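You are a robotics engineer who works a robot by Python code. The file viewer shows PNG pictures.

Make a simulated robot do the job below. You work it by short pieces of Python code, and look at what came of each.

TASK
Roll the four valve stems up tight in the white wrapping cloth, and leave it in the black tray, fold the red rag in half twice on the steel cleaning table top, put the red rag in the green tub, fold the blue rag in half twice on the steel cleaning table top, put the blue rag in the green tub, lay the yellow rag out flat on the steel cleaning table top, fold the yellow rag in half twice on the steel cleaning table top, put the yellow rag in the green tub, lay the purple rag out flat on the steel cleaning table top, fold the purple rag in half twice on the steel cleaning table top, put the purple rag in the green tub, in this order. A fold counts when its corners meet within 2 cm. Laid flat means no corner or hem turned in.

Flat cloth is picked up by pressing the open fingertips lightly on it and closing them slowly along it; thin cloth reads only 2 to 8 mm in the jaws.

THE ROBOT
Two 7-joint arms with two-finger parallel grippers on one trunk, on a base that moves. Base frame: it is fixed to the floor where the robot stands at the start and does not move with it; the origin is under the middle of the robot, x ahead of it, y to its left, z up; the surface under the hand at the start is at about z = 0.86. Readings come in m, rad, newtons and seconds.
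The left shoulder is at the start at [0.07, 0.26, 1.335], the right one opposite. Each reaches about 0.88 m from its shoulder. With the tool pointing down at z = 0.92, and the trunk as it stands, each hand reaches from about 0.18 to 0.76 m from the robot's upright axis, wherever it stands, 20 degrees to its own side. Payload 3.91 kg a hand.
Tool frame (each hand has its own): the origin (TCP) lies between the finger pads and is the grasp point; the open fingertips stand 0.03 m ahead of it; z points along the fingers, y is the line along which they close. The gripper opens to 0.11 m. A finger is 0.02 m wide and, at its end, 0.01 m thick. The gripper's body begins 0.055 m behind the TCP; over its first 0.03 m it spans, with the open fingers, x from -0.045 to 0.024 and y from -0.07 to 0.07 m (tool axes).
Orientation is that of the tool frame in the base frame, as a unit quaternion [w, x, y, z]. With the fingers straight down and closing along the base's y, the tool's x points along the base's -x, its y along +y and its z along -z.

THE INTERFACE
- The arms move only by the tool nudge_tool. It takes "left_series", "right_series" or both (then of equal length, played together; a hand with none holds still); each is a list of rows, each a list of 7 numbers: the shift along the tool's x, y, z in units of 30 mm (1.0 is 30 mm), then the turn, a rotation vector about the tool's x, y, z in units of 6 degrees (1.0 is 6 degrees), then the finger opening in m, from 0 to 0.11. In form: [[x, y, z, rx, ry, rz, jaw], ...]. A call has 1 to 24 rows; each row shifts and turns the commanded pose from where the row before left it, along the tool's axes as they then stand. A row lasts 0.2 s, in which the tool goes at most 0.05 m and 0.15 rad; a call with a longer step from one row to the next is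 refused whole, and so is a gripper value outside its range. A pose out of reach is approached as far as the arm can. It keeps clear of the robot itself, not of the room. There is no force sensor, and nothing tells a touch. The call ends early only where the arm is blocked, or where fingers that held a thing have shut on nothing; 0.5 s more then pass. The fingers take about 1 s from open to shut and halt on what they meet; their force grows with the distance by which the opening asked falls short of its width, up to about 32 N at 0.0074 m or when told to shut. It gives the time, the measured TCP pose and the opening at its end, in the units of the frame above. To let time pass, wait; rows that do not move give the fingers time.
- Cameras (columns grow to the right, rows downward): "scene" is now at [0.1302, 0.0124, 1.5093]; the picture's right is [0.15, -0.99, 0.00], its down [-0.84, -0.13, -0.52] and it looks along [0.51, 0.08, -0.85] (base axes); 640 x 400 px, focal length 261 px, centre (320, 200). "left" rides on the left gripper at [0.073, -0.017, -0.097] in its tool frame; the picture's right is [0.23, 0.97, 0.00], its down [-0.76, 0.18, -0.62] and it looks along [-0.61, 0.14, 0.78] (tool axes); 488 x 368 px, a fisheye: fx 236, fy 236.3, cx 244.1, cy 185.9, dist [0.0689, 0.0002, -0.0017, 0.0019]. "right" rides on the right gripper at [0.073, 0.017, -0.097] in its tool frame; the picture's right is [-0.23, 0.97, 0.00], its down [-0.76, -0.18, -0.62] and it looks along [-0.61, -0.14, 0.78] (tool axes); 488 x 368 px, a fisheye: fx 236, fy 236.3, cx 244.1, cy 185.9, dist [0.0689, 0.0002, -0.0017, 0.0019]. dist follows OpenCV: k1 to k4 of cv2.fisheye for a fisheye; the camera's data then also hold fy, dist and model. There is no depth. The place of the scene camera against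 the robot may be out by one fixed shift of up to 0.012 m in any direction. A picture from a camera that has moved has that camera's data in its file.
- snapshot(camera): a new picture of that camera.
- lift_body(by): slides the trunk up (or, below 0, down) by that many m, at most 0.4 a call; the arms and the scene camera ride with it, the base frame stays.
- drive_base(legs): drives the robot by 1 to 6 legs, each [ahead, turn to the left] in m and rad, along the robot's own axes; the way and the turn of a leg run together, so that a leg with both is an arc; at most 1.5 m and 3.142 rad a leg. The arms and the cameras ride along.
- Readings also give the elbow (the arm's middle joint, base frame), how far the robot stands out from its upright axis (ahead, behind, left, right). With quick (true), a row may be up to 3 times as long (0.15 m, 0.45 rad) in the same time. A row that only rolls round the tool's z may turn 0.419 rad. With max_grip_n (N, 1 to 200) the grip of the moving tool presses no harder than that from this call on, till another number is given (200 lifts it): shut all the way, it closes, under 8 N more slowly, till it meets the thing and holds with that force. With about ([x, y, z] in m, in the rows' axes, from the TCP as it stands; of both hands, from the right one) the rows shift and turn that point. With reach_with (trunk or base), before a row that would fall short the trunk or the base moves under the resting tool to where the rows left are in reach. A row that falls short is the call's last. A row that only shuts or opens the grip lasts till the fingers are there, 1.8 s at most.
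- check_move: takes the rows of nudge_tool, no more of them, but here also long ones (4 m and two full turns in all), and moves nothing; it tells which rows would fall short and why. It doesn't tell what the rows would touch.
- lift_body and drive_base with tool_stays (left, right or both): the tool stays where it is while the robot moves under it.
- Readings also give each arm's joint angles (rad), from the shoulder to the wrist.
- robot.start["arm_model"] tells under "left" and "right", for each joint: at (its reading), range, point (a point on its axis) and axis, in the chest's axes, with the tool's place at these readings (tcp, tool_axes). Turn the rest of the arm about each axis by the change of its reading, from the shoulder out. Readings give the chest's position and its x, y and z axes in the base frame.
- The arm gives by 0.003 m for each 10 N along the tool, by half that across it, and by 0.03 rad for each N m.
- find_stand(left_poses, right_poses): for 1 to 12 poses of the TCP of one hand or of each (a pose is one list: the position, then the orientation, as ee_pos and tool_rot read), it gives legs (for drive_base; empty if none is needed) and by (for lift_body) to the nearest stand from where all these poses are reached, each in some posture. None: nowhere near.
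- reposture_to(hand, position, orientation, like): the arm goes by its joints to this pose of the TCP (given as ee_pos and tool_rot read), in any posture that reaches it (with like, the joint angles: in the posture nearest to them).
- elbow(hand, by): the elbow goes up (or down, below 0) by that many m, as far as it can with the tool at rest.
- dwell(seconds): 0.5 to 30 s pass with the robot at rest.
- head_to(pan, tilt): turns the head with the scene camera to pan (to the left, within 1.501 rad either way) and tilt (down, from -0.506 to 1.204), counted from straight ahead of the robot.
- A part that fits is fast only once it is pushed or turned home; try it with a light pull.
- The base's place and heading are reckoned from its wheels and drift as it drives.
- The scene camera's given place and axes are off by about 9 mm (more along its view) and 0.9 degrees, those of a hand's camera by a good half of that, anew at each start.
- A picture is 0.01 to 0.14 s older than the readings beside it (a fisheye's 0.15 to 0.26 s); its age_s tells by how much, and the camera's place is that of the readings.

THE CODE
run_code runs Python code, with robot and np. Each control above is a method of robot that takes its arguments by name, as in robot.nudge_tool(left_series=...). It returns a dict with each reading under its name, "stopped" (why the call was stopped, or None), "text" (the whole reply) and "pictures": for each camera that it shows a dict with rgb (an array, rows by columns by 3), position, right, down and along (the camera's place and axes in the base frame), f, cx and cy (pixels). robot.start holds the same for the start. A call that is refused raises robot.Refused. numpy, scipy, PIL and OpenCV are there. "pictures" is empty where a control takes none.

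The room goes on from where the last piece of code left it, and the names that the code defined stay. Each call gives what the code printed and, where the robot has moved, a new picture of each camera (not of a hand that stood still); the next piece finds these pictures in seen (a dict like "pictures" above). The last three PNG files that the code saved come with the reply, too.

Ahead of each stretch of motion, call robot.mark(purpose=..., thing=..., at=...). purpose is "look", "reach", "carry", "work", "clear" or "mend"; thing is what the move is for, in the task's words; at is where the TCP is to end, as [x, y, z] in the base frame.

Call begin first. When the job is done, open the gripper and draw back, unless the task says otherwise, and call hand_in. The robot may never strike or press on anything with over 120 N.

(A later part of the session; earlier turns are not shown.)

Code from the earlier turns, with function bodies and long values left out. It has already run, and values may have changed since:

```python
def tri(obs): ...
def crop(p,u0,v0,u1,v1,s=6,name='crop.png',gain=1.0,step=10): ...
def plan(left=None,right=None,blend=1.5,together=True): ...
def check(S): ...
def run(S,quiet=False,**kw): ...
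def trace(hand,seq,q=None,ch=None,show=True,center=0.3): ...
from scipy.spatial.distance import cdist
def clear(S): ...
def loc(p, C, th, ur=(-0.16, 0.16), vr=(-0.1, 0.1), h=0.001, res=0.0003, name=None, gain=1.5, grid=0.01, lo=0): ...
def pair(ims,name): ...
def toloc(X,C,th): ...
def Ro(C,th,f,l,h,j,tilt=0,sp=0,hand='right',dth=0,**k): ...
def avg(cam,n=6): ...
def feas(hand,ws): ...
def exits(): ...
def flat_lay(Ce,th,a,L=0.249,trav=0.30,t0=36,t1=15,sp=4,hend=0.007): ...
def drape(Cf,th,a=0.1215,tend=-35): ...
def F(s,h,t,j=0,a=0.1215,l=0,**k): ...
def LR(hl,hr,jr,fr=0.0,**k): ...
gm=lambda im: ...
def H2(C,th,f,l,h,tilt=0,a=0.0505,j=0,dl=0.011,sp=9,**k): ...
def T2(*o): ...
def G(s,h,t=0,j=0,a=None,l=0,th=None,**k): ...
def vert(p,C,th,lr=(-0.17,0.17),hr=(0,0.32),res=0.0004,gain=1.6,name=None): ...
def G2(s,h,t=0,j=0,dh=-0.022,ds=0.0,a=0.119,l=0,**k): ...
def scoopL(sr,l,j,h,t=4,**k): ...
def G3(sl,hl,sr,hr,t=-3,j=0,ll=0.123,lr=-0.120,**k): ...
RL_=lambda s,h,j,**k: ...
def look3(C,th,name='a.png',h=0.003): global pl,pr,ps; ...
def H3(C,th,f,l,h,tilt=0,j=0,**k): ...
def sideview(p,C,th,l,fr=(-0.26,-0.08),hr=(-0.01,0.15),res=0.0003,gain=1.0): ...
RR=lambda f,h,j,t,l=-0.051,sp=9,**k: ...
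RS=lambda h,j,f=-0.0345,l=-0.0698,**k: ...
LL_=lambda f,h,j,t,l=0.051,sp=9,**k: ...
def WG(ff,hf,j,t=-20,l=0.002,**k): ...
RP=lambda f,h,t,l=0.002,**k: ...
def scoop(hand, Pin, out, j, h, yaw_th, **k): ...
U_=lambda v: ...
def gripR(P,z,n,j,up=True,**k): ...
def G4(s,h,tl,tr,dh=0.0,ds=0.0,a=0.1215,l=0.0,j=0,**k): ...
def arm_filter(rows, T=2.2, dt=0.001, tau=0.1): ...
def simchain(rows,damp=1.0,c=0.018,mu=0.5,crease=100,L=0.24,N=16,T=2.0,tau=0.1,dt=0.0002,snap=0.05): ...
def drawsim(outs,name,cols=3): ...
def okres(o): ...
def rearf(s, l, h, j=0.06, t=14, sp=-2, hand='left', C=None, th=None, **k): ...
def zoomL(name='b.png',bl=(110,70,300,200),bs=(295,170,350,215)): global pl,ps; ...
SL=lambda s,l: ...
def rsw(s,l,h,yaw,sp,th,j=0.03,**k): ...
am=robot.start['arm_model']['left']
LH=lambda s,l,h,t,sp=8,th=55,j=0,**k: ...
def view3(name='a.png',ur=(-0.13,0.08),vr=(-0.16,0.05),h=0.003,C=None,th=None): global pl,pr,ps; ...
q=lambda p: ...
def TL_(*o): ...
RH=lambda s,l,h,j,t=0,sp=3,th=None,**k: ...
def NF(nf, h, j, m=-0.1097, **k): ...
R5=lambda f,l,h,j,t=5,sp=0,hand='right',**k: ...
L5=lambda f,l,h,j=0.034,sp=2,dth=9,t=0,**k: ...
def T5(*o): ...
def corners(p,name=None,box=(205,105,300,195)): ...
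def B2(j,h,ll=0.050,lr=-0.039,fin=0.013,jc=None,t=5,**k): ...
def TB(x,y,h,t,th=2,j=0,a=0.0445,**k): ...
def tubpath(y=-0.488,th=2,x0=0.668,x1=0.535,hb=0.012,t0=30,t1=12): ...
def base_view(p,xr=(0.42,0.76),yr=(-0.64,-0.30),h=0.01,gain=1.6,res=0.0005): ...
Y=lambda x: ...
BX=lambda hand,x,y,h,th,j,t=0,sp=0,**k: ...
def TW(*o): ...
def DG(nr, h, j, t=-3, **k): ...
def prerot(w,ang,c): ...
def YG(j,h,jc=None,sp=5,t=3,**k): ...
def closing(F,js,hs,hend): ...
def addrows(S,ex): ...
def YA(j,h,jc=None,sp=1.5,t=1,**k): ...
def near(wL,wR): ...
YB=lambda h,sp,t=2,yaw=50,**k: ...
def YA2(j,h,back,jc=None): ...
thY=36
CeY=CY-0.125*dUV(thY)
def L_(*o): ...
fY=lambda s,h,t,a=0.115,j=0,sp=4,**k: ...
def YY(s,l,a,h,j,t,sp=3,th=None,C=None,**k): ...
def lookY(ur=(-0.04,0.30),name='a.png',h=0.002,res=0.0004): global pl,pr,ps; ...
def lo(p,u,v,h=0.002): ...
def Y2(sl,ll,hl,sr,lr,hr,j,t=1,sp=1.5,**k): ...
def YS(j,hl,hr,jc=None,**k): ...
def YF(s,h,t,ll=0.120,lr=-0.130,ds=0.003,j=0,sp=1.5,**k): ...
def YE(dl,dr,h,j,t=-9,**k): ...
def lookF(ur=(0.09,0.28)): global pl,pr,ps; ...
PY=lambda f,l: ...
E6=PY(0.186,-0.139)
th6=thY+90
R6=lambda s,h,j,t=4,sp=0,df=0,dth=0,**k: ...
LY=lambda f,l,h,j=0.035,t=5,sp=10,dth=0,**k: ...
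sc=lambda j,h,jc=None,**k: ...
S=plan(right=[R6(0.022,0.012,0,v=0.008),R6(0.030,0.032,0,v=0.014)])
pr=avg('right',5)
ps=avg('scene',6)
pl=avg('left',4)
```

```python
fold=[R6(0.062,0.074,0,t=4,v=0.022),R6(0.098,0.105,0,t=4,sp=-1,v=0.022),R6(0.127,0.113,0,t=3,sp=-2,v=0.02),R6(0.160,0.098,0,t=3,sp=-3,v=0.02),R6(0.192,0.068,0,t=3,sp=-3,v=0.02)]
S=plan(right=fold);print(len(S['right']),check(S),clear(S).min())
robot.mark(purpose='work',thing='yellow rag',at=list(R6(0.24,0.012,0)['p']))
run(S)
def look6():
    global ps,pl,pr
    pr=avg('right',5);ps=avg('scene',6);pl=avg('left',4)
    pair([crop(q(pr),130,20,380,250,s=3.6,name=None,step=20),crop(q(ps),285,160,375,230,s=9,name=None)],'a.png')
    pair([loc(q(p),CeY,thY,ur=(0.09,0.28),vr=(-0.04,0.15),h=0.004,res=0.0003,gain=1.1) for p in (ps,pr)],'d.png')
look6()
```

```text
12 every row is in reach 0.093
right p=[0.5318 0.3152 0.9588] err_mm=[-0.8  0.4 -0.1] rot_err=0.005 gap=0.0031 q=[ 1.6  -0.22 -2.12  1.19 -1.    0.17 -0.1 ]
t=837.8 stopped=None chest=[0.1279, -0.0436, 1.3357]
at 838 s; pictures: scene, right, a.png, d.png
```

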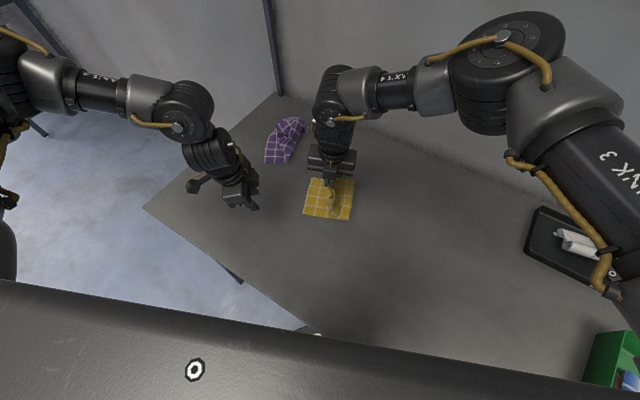

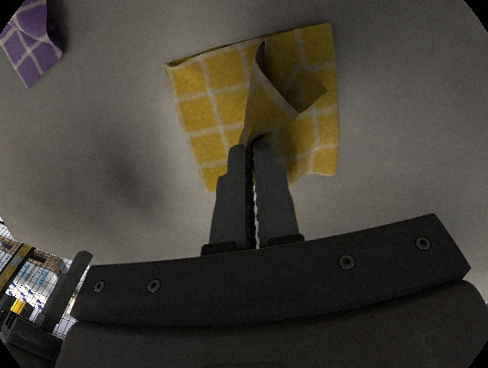

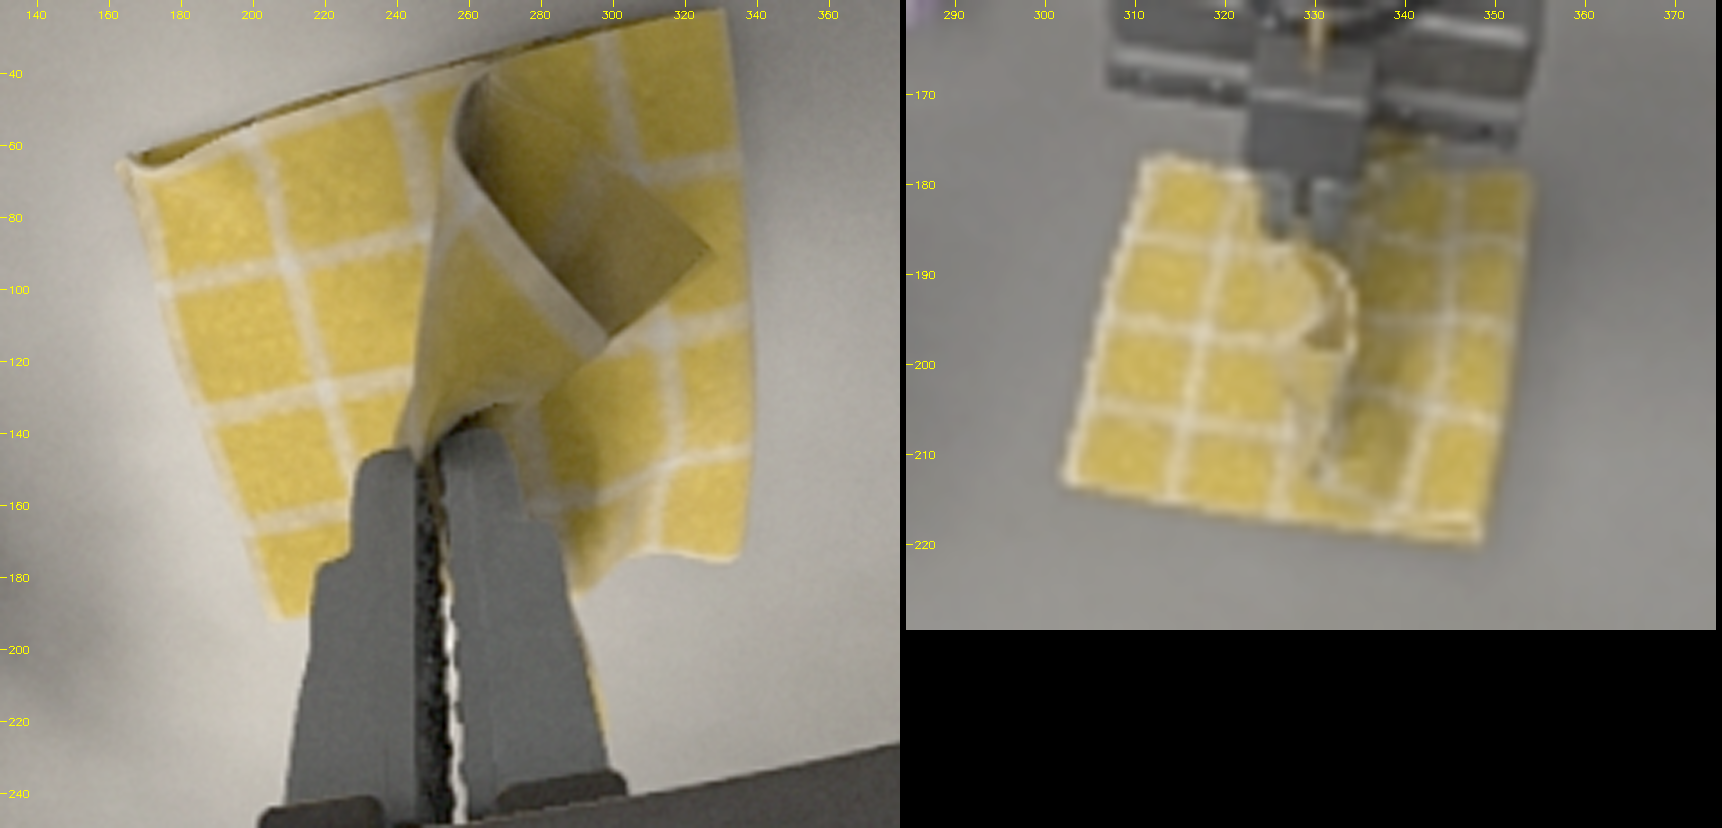

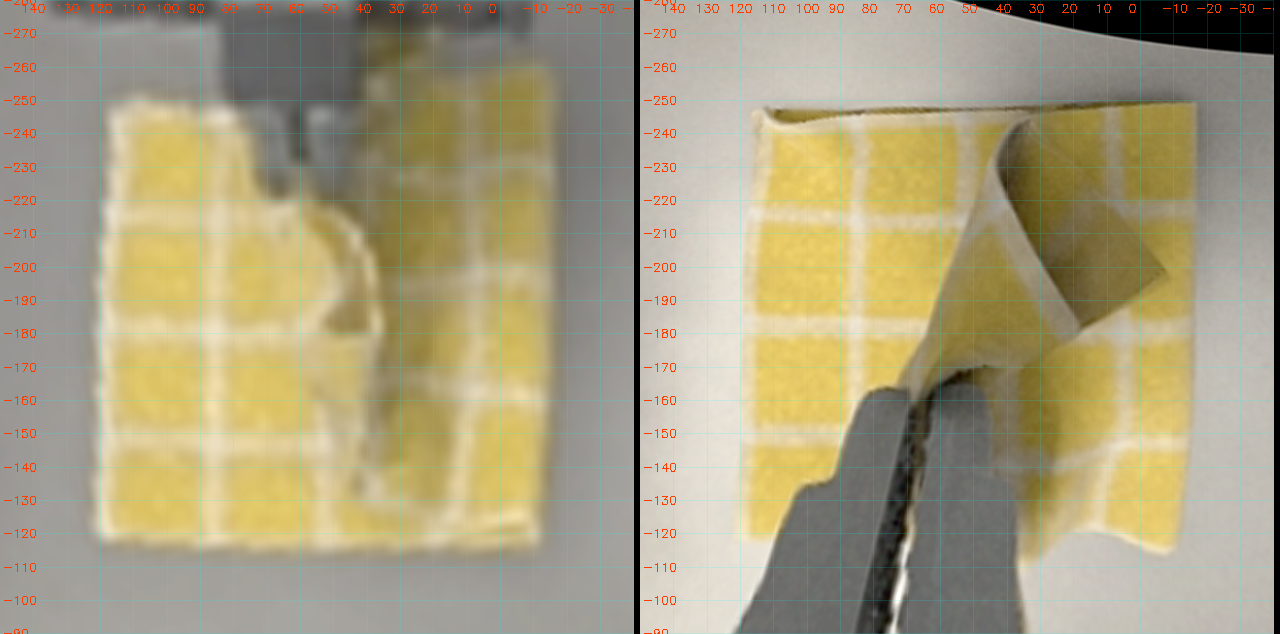

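```python
fold=[R6(0.205,0.065,0,t=0,sp=-4,v=0.01,rv=0.06),R6(0.219,0.044,0,t=-5,sp=-6,v=0.012,rv=0.06)]
S=plan(right=fold);print(len(S['right']),check(S),clear(S).min());print(trace('right',S['right'],show=False)[-1].round(2))
run(S);look6()
```

```text
6 every row is in reach 0.055
[ 1.29 -0.38 -1.61  0.68 -1.43 -0.34 -0.53  0.31  0.  ]
right p=[0.5128 0.3402 0.9354] err_mm=[-0.2  1.1  0.7] rot_err=0.008 gap=0.0031 q=[ 1.42 -0.41 -1.96  0.78 -1.29 -0.   -0.34]
t=839.9 stopped=None chest=[0.1277, -0.0432, 1.3355]
at 840 s; pictures: scene, right, a.png, d.png
```

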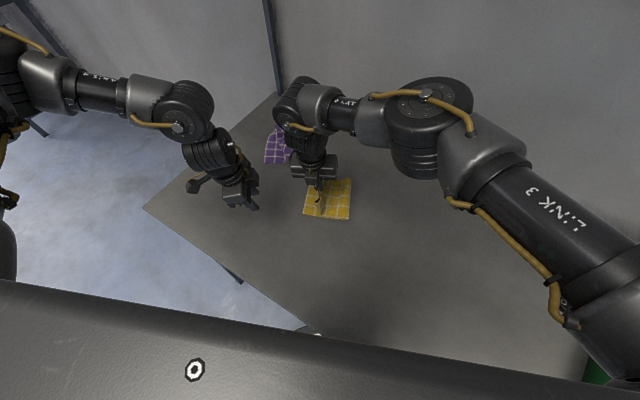

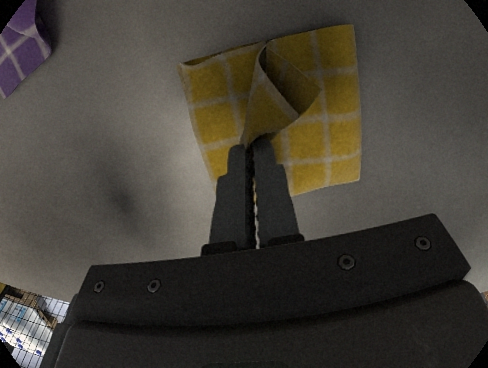

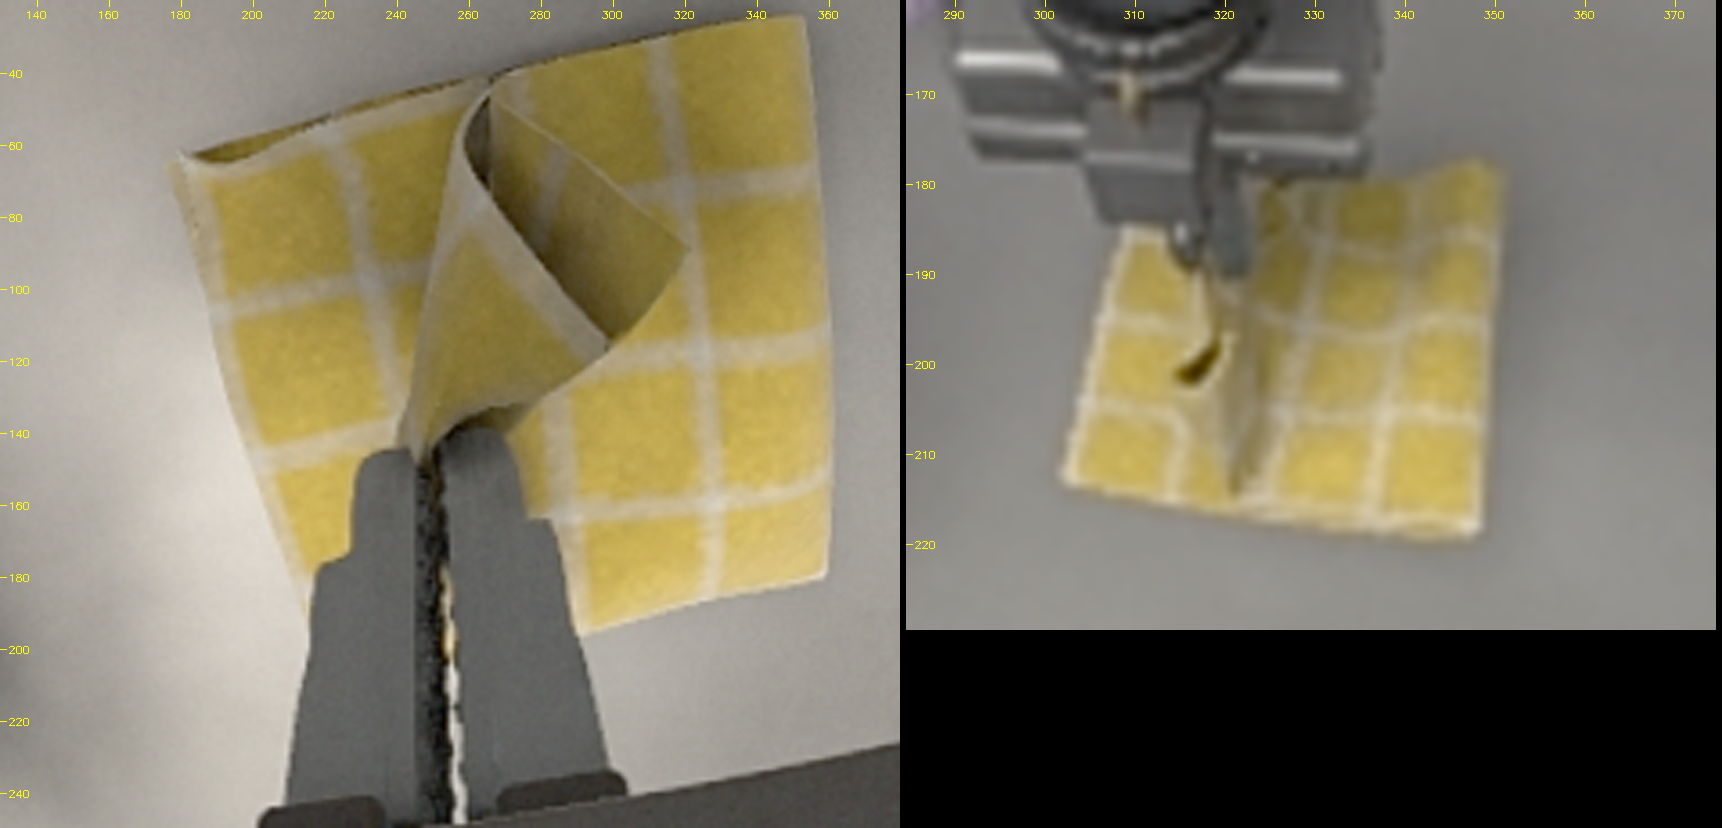

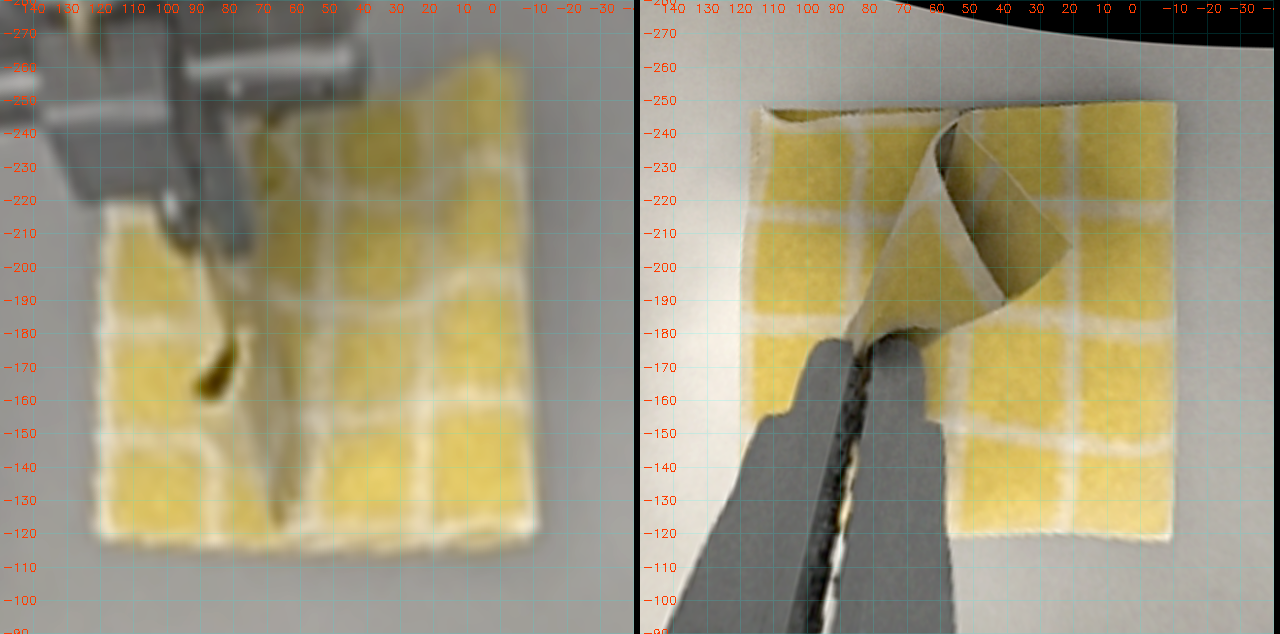

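```python
fold=[R6(0.226,0.028,0,t=-6,sp=-7,v=0.01,rv=0.06),R6(0.229,0.014,0,t=-6,sp=-8,v=0.008,rv=0.06)]
S=plan(right=fold);print(len(S['right']),check(S),clear(S).min());print(trace('right',S['right'],show=False)[-1].round(2))
am=robot.start['arm_model']['right'];print([j['range'] for j in am['joints']])
assert 'every' in check(S)
run(S);look6()
```

```text
6 right hand would fall short: row 3, 4, 5 (row 3: joint 2, 5 at its end (1 is at the shoulder); short by 0.006 m and 0.0 rad; the last pose is in reach with the trunk moved by -0.1 m; with reach_with the robot looks for a place from which the rows are in reach) 0.055
[ 0.96 -0.38 -0.81  0.61 -1.35 -1.27 -1.03  0.05  0.01]
Traceback (most recent call last):
  File "code416", line 3, in <module>
    am=robot.start['arm_model']['right'];print([j['range'] for j in am['joints']])
                                                                    ~~^^^^^^^^^^
KeyError: 'joints'
at 840 s; pictures: scene
```

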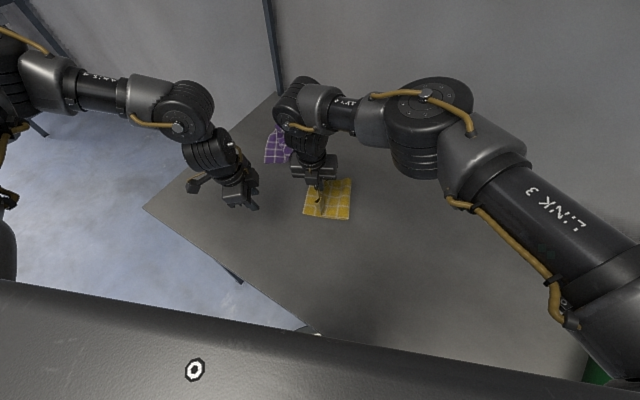

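```python
fold=[R6(0.226,0.028,0,t=-2,sp=-7,dth=4,v=0.01,rv=0.06),R6(0.229,0.014,0,t=0,sp=-8,dth=8,v=0.008,rv=0.06)]
S=plan(right=fold);print(len(S['right']),check(S),clear(S).min());print(trace('right',S['right'],show=False)[-1].round(2))
assert 'every' in check(S)
run(S);look6()
```

```text
5 every row is in reach 0.056
[ 1.32 -0.31 -1.84  0.87 -1.2  -0.18 -0.52  0.03  0.  ]
right p=[0.5073 0.3453 0.9054] err_mm=[-0.9  1.3  0.7] rot_err=0.004 gap=0.0031 q=[ 1.37 -0.33 -1.97  0.9  -1.13 -0.08 -0.43]
t=841.3 stopped=None chest=[0.1274, -0.0434, 1.3356]
at 841 s; pictures: scene, right, a.png, d.png
```

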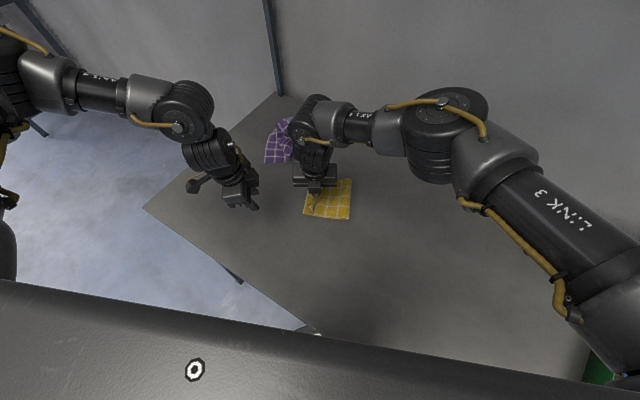

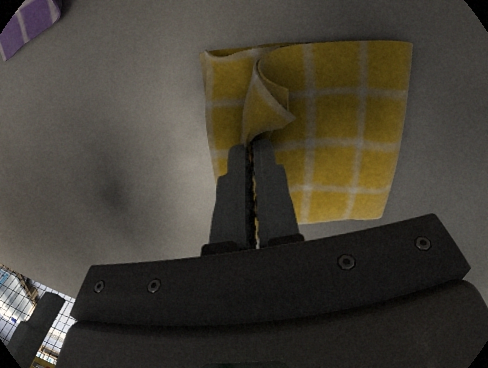

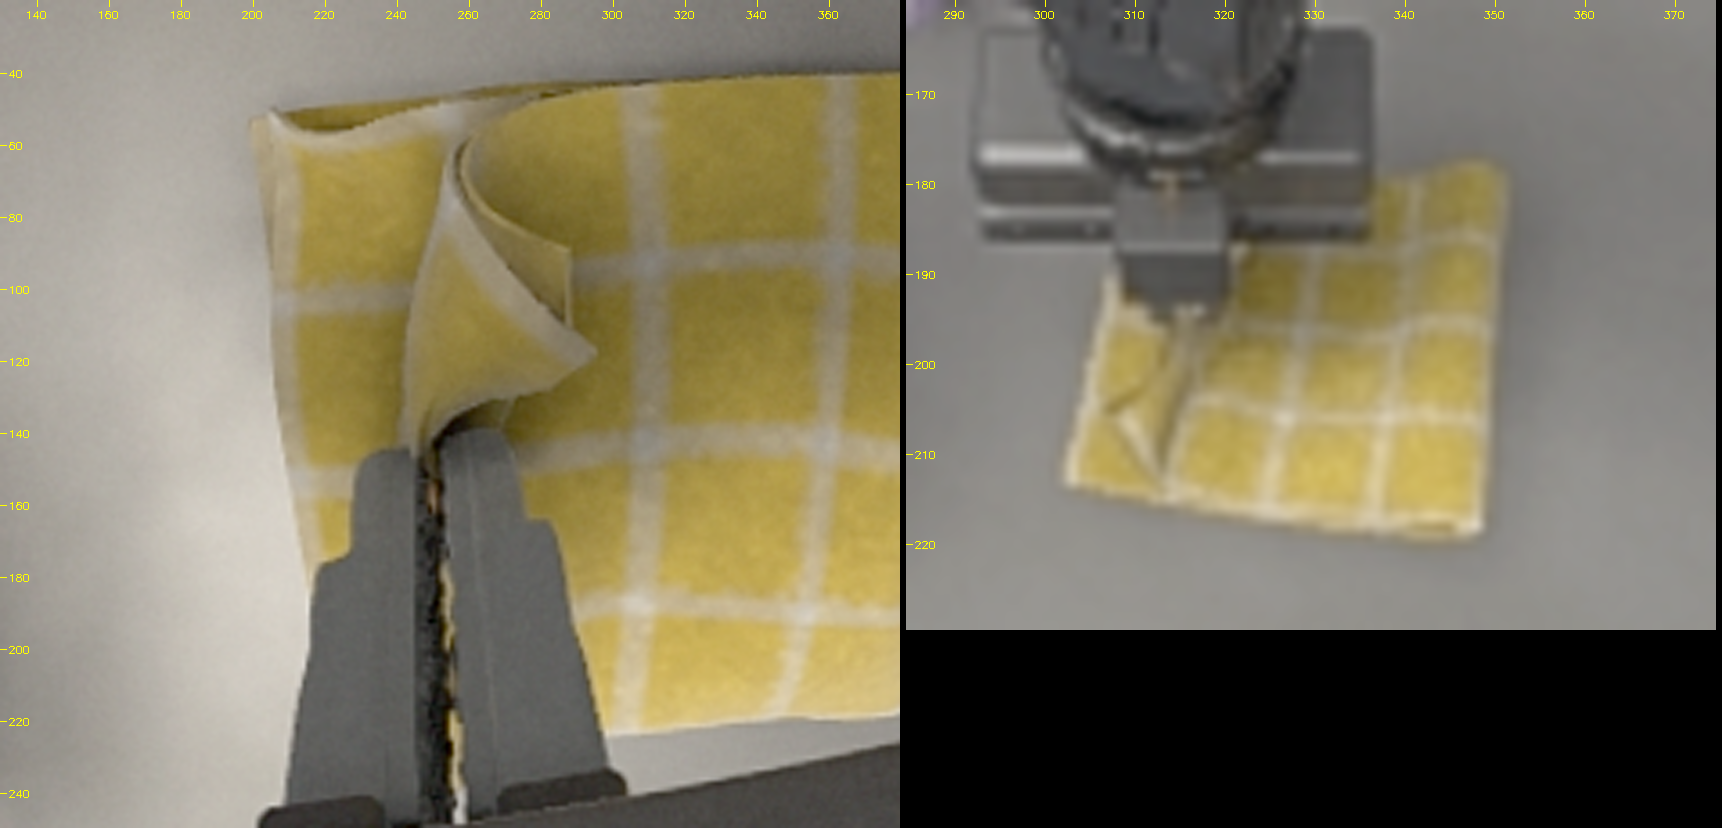

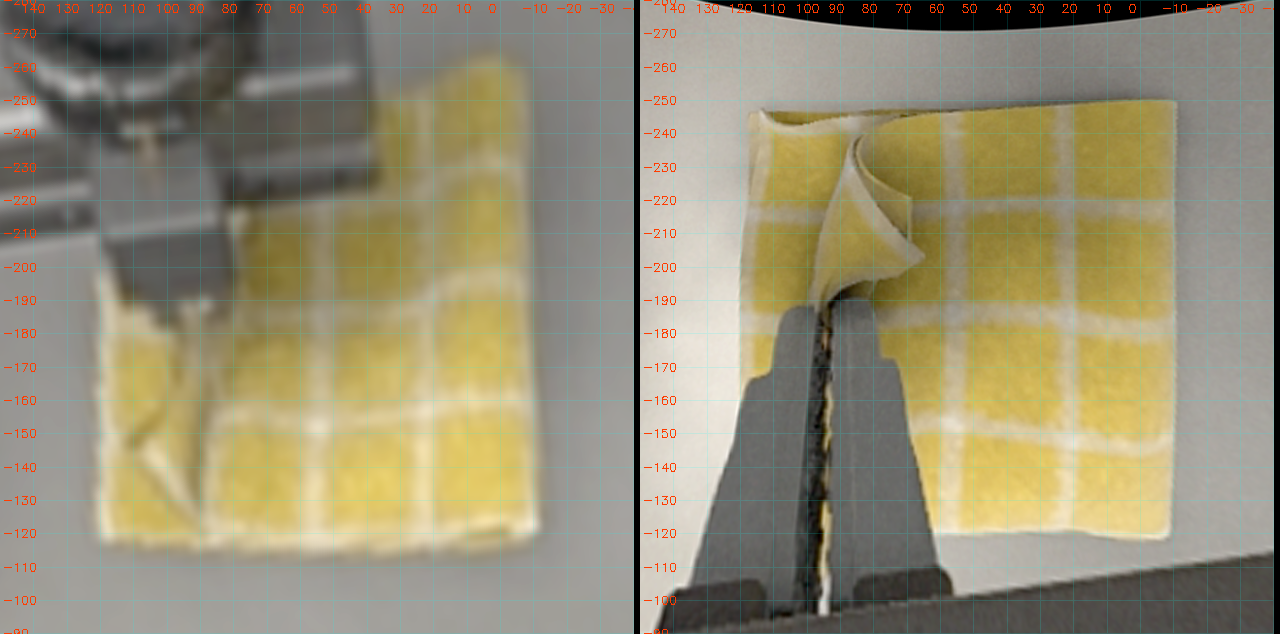

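```python
S={'right':[(w['p'],w['R'],w['j']) for w in (R6(0.233,0.014,0.010,t=1,sp=-8,dth=8),R6(0.240,0.015,0.020,t=3,sp=-8,dth=8),R6(0.248,0.016,0.028,t=5,sp=-8,dth=8),R6(0.255,0.018,0.030,t=7,sp=-8,dth=7),R6(0.257,0.028,0.032,t=8,sp=-7,dth=4),R6(0.252,0.045,0.034,t=7,sp=-5,dth=-1),R6(0.240,0.058,0.035,t=6,sp=-3,dth=-7))]}
print(check(S),clear(S).min());assert 'every' in check(S)
robot.mark(purpose='clear',thing='yellow rag',at=list(S['right'][-1][0]))
run(S);look6()
```

```text
every row is in reach 0.043
right p=[0.505  0.3536 0.9492] err_mm=[0.2 1.3 0.4] rot_err=0.008 gap=0.0347 q=[ 1.41 -0.28 -1.81  0.93 -1.21 -0.04 -0.22]
t=843.2 stopped=None chest=[0.1281, -0.0435, 1.3355]
at 843 s; pictures: scene, right, a.png, d.png
```

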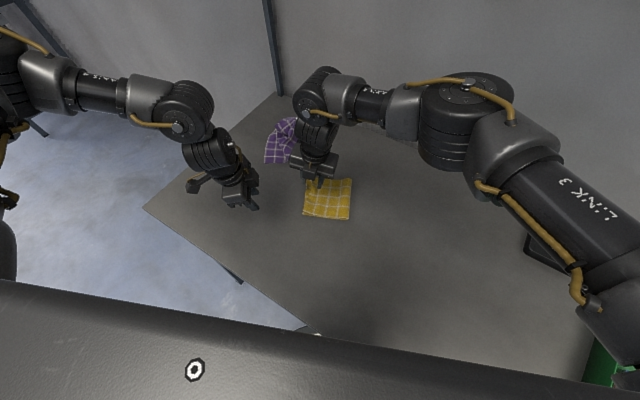

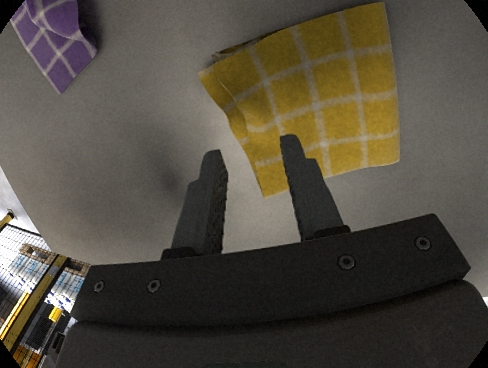

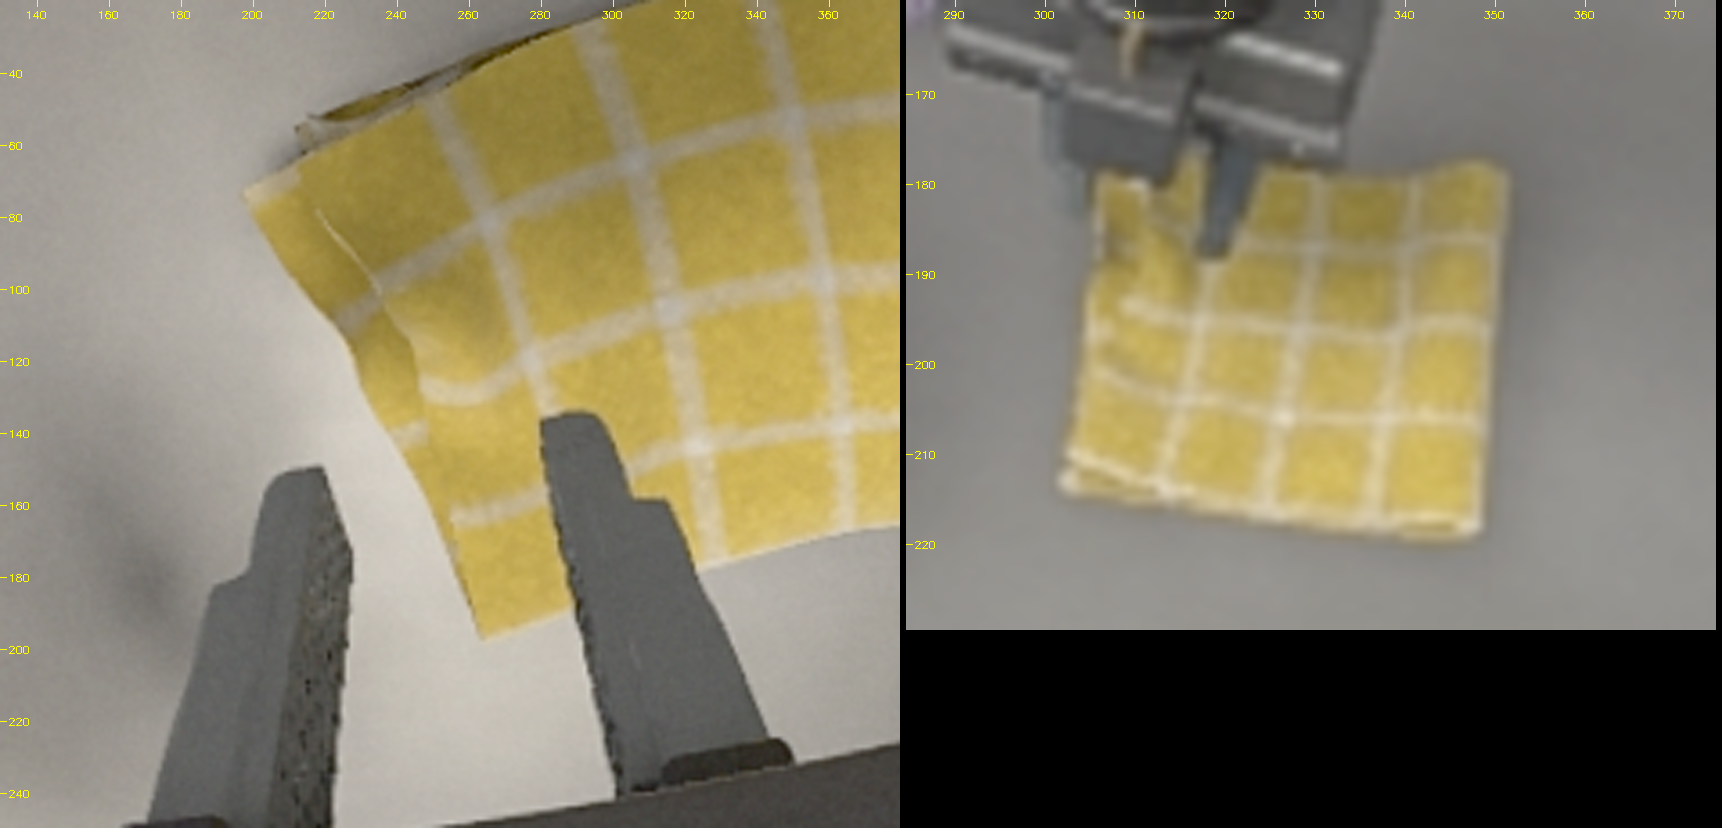

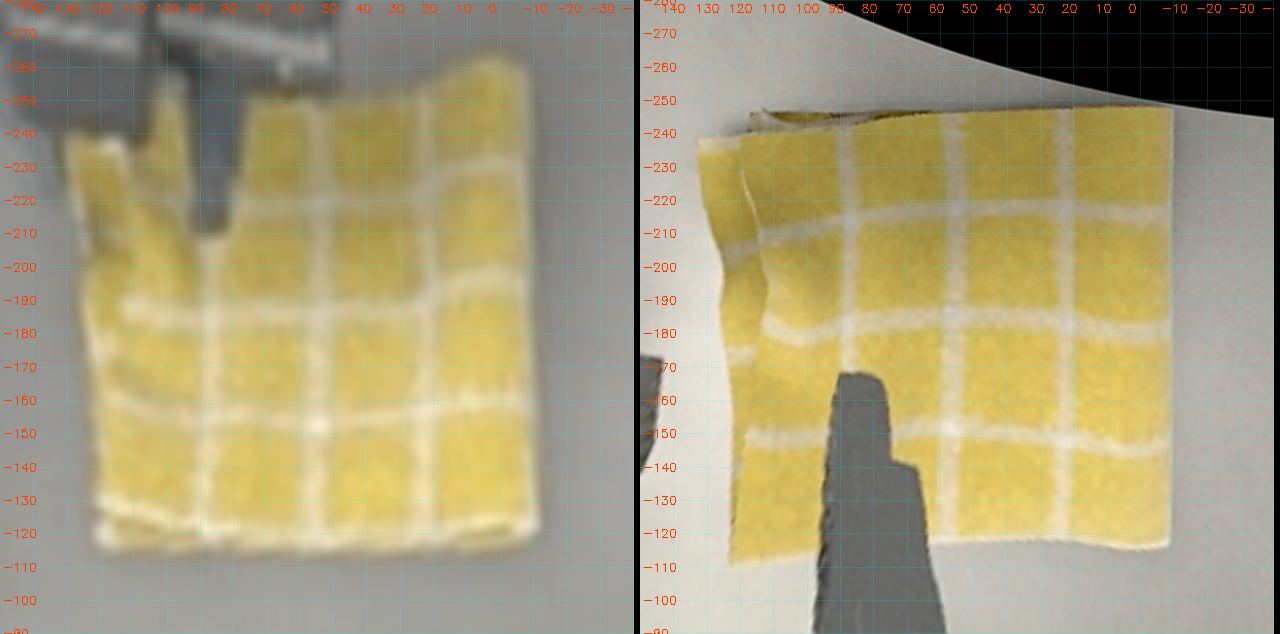

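```python
pr=avg('right',8);ps=avg('scene',10);pl=avg('left',6)
prA,psA,plA=pr,ps,pl
pair([crop(q(pr),185,35,265,115,s=10,name=None,step=5),crop(q(ps),298,168,328,198,s=26,name=None,step=2)],'a.png')
crop(q(pl),190,150,300,230,s=10,name='b.png');
print(np.round(toloc(pr['position'],CeY,thY),3),np.round(toloc(pl['position'],CeY,thY),3),np.round(toloc(ps['position'],CeY,thY),3))
```

```text
[0.248 0.069 0.181] [0.049 0.32  0.194] [-0.225  0.012  0.652]
at 843 s; pictures: a.png, b.png
```

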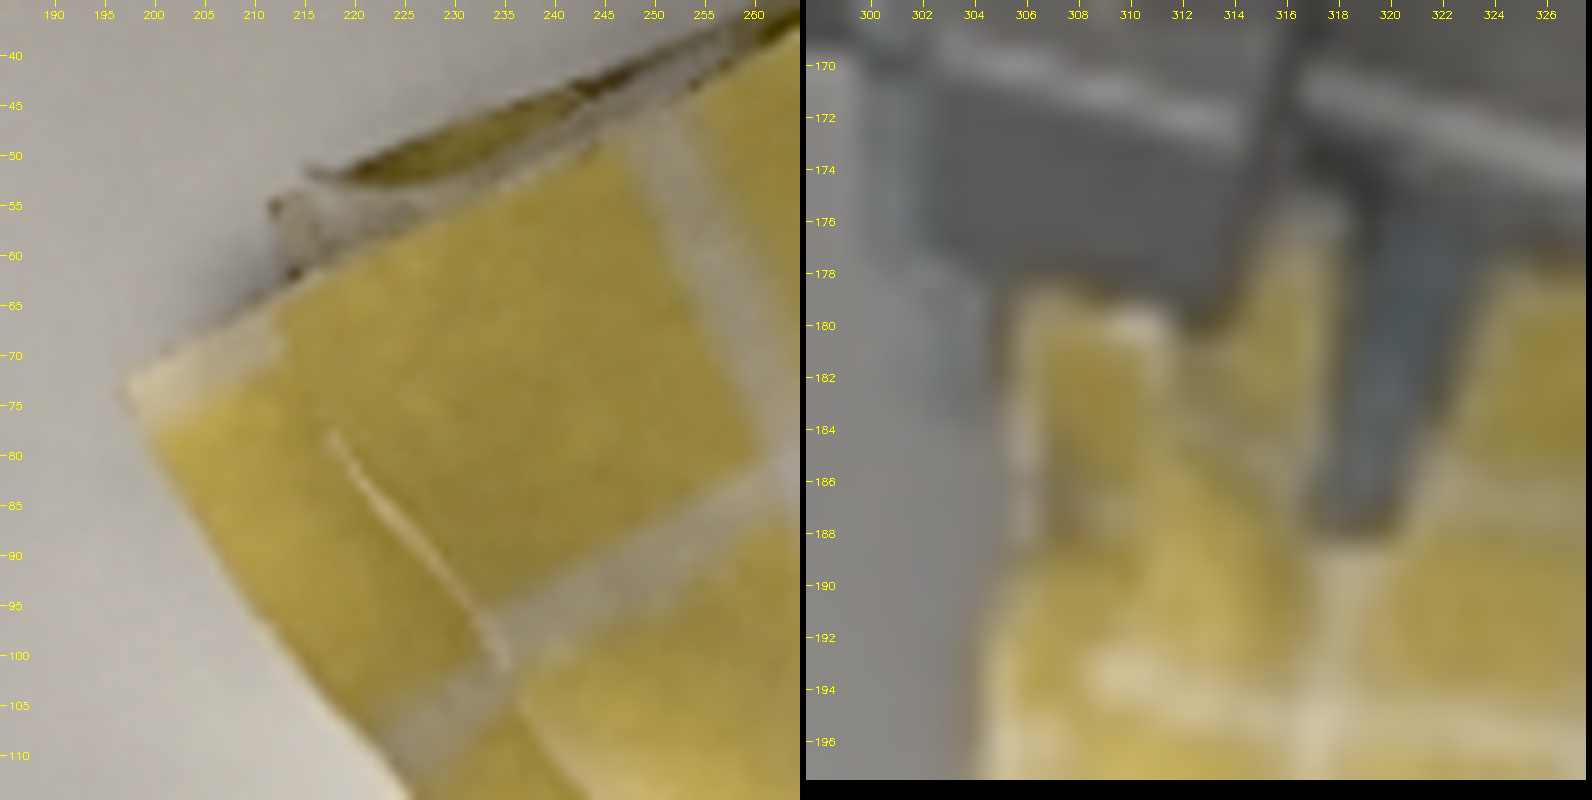

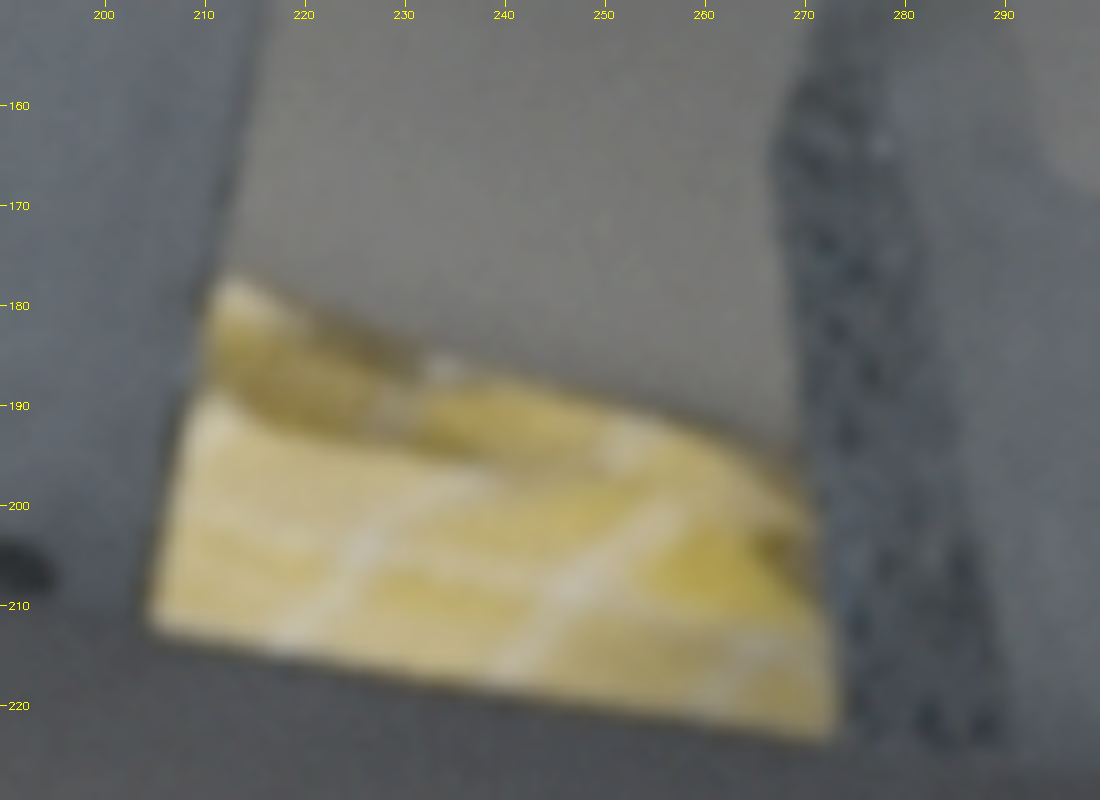

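```python
RY=lambda f,l,h,j=0.035,t=5,sp=10,dth=0,**k:Ro(CeY,thY,f,l,h,j,tilt=t,sp=sp,hand='right',dth=dth,**k)
wr=[RY(0.165,0.045,0.068,t=2,sp=3,dth=50),RY(0.125,0.005,0.055,t=4,sp=10,dth=0)]
wl=[LY(0.11,0.205,0.068,dth=9,sp=10),LY(0.125,0.135,0.05,t=4,sp=12)]
S=plan(left=wl,right=wr);print(len(S['left']),check(S),clear(S));assert clear(S).min()>0.02
robot.mark(purpose='reach',thing='yellow rag',at=list(wl[-1]['p']))
run(S)
pr=avg('right',8);ps=avg('scene',10);pl=avg('left',8)
pair([crop(q(pl),230,110,380,230,s=6,name=None),crop(q(pr),80,90,260,250,s=4.5,name=None)],'a.png')
pair([loc(q(p),CeY,thY,ur=(0.10,0.28),vr=(-0.03,0.15),h=0.004,res=0.00032,gain=1.1) for p in (pl,ps,pr)],'d.png')
```

```text
12 every row is in reach [0.051 0.053 0.054 0.058 0.062 0.062 0.061 0.063 0.065 0.068 0.072 0.074]
left p=[0.4298 0.3513 0.9409] err_mm=[-0.2  0.   0.6] rot_err=0.006 gap=0.0343 q=[ 1.49  0.48 -1.97  1.87 -0.95 -0.22  1.32]
right p=[0.5123 0.2388 0.9461] err_mm=[-0.9  2.   0.6] rot_err=0.005 gap=0.0347 q=[ 1.35  0.11 -1.71  1.6  -1.23 -0.27  1.44]
t=846.1 stopped=None chest=[0.1276, -0.0431, 1.3361]
at 846 s; pictures: scene, right, left, a.png, d.png
```

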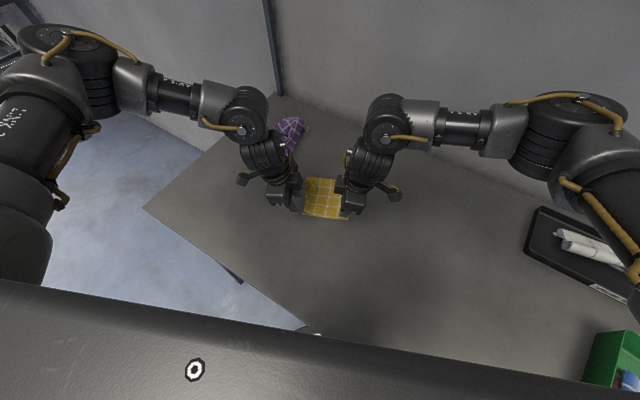

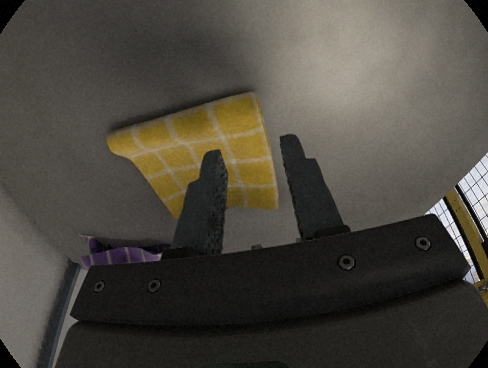

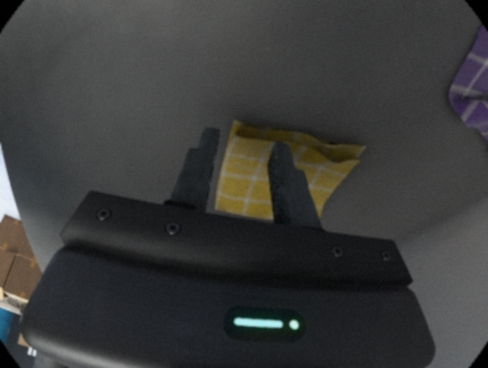

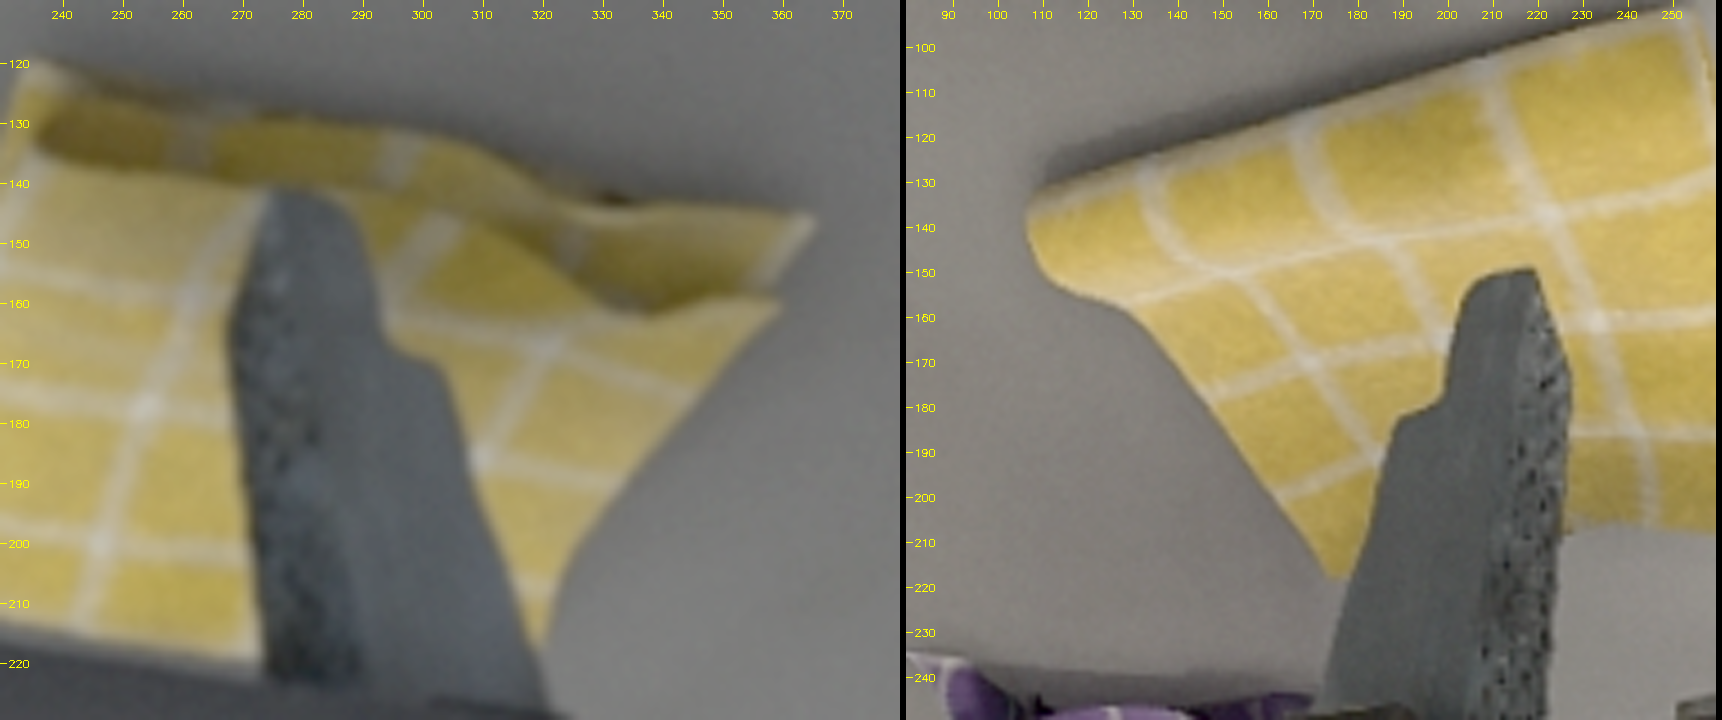

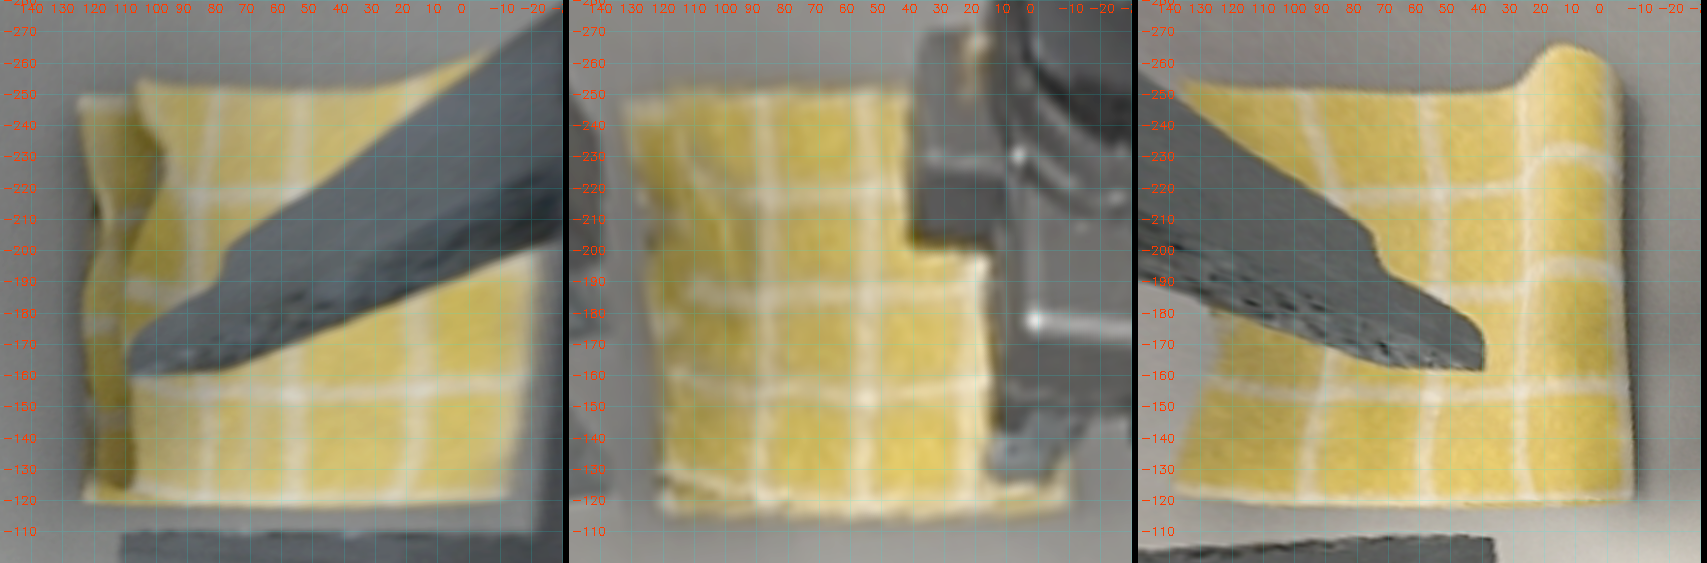

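```python
def L_(*o):
    X,e=tri(list(o));return np.round(toloc(X,CeY,thY)*1000,1),[float(x) for x in e]
Bc=L_((pl,366,146),(prA,196.5,73));Cc=L_((pl,360,160.5),(prA,211.5,65))
Dc=lo(prA,211,54.5,0.001);Ac_=lo(prA,215,51,0.004)
print(Bc,Cc,Dc,Ac_)
P4=np.array([Ac_,Bc[0],Cc[0],Dc]);print(cdist(P4,P4).round(1))
print('near-left upper',L_((pl,234.5,135),(prA,263,197)),'lower',lo(pl,234,119.5,0.003))
print('top edge mid',L_((pl,305,146),(prA,246,128)), 'loop far',L_((pr,106,142),(prA,378,4)))
```

```text
(array([239.7, 130.8,  13.2]), [0.0013, 0.0013]) (array([240.7, 116.5,  17.9]), [0.0009, 0.0009]) [246.7 117.9   1. ] [247.9 113.3   4. ]
[[ 0.  21.4 16.   5.6]
 [21.4  0.  15.1 19.1]
 [16.  15.1  0.  18. ]
 [ 5.6 19.1 18.   0. ]]
near-left upper (array([121.5, 118.9,  18. ]), [0.0004, 0.0004]) lower [119.8 122.8   3. ]
top edge mid (array([185.7, 113. ,   9.2]), [0.0006, 0.0006]) loop far (array([248.1,  -1.8,  17.3]), [0.0023, 0.0023])
at 846 s; pictures: none, as the robot has not moved
```

```python
RK=lambda l,h,f=0.228,**k:RY(f,l,h,j=0.016,t=0,sp=2,**k)
wr=[RY(0.19,0.010,0.05,j=0.02,t=2,sp=5,v=0.03),RK(0.013,0.036,v=0.02),RK(0.012,0.020,v=0.008),RK(0.010,0.0135,v=0.005),RK(0.005,0.0112,v=0.003),RK(0.000,0.0100,v=0.003)]
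S=plan(right=wr,blend=1.0);print(len(S['right']),check(S),clear(S).min());assert clear(S).min()>0.02
robot.mark(purpose='mend',thing='yellow rag',at=list(wr[-1]['p']))
run(S)
def look7():
    global ps,pl,pr
    pr=avg('right',6);ps=avg('scene',8);pl=avg('left',8)
    pair([crop(q(pl),230,110,380,230,s=6,name=None),crop(q(pr),170,90,400,250,s=4,name=None,step=20)],'a.png')
    pair([loc(q(p),CeY,thY,ur=(0.10,0.28),vr=(-0.03,0.15),h=0.008,res=0.00032,gain=1.1) for p in (pl,ps,pr)],'d.png')
look7()
```

```text
13 every row is in reach 0.056
right p=[0.598  0.2988 0.9017] err_mm=[-0.7  0.9  0.7] rot_err=0.005 gap=0.0163 q=[ 1.34 -0.18 -1.87  0.75 -1.2   0.05  0.96]
t=849.1 stopped=None chest=[0.1278, -0.0432, 1.3361]
at 849 s; pictures: scene, right, a.png, d.png
```

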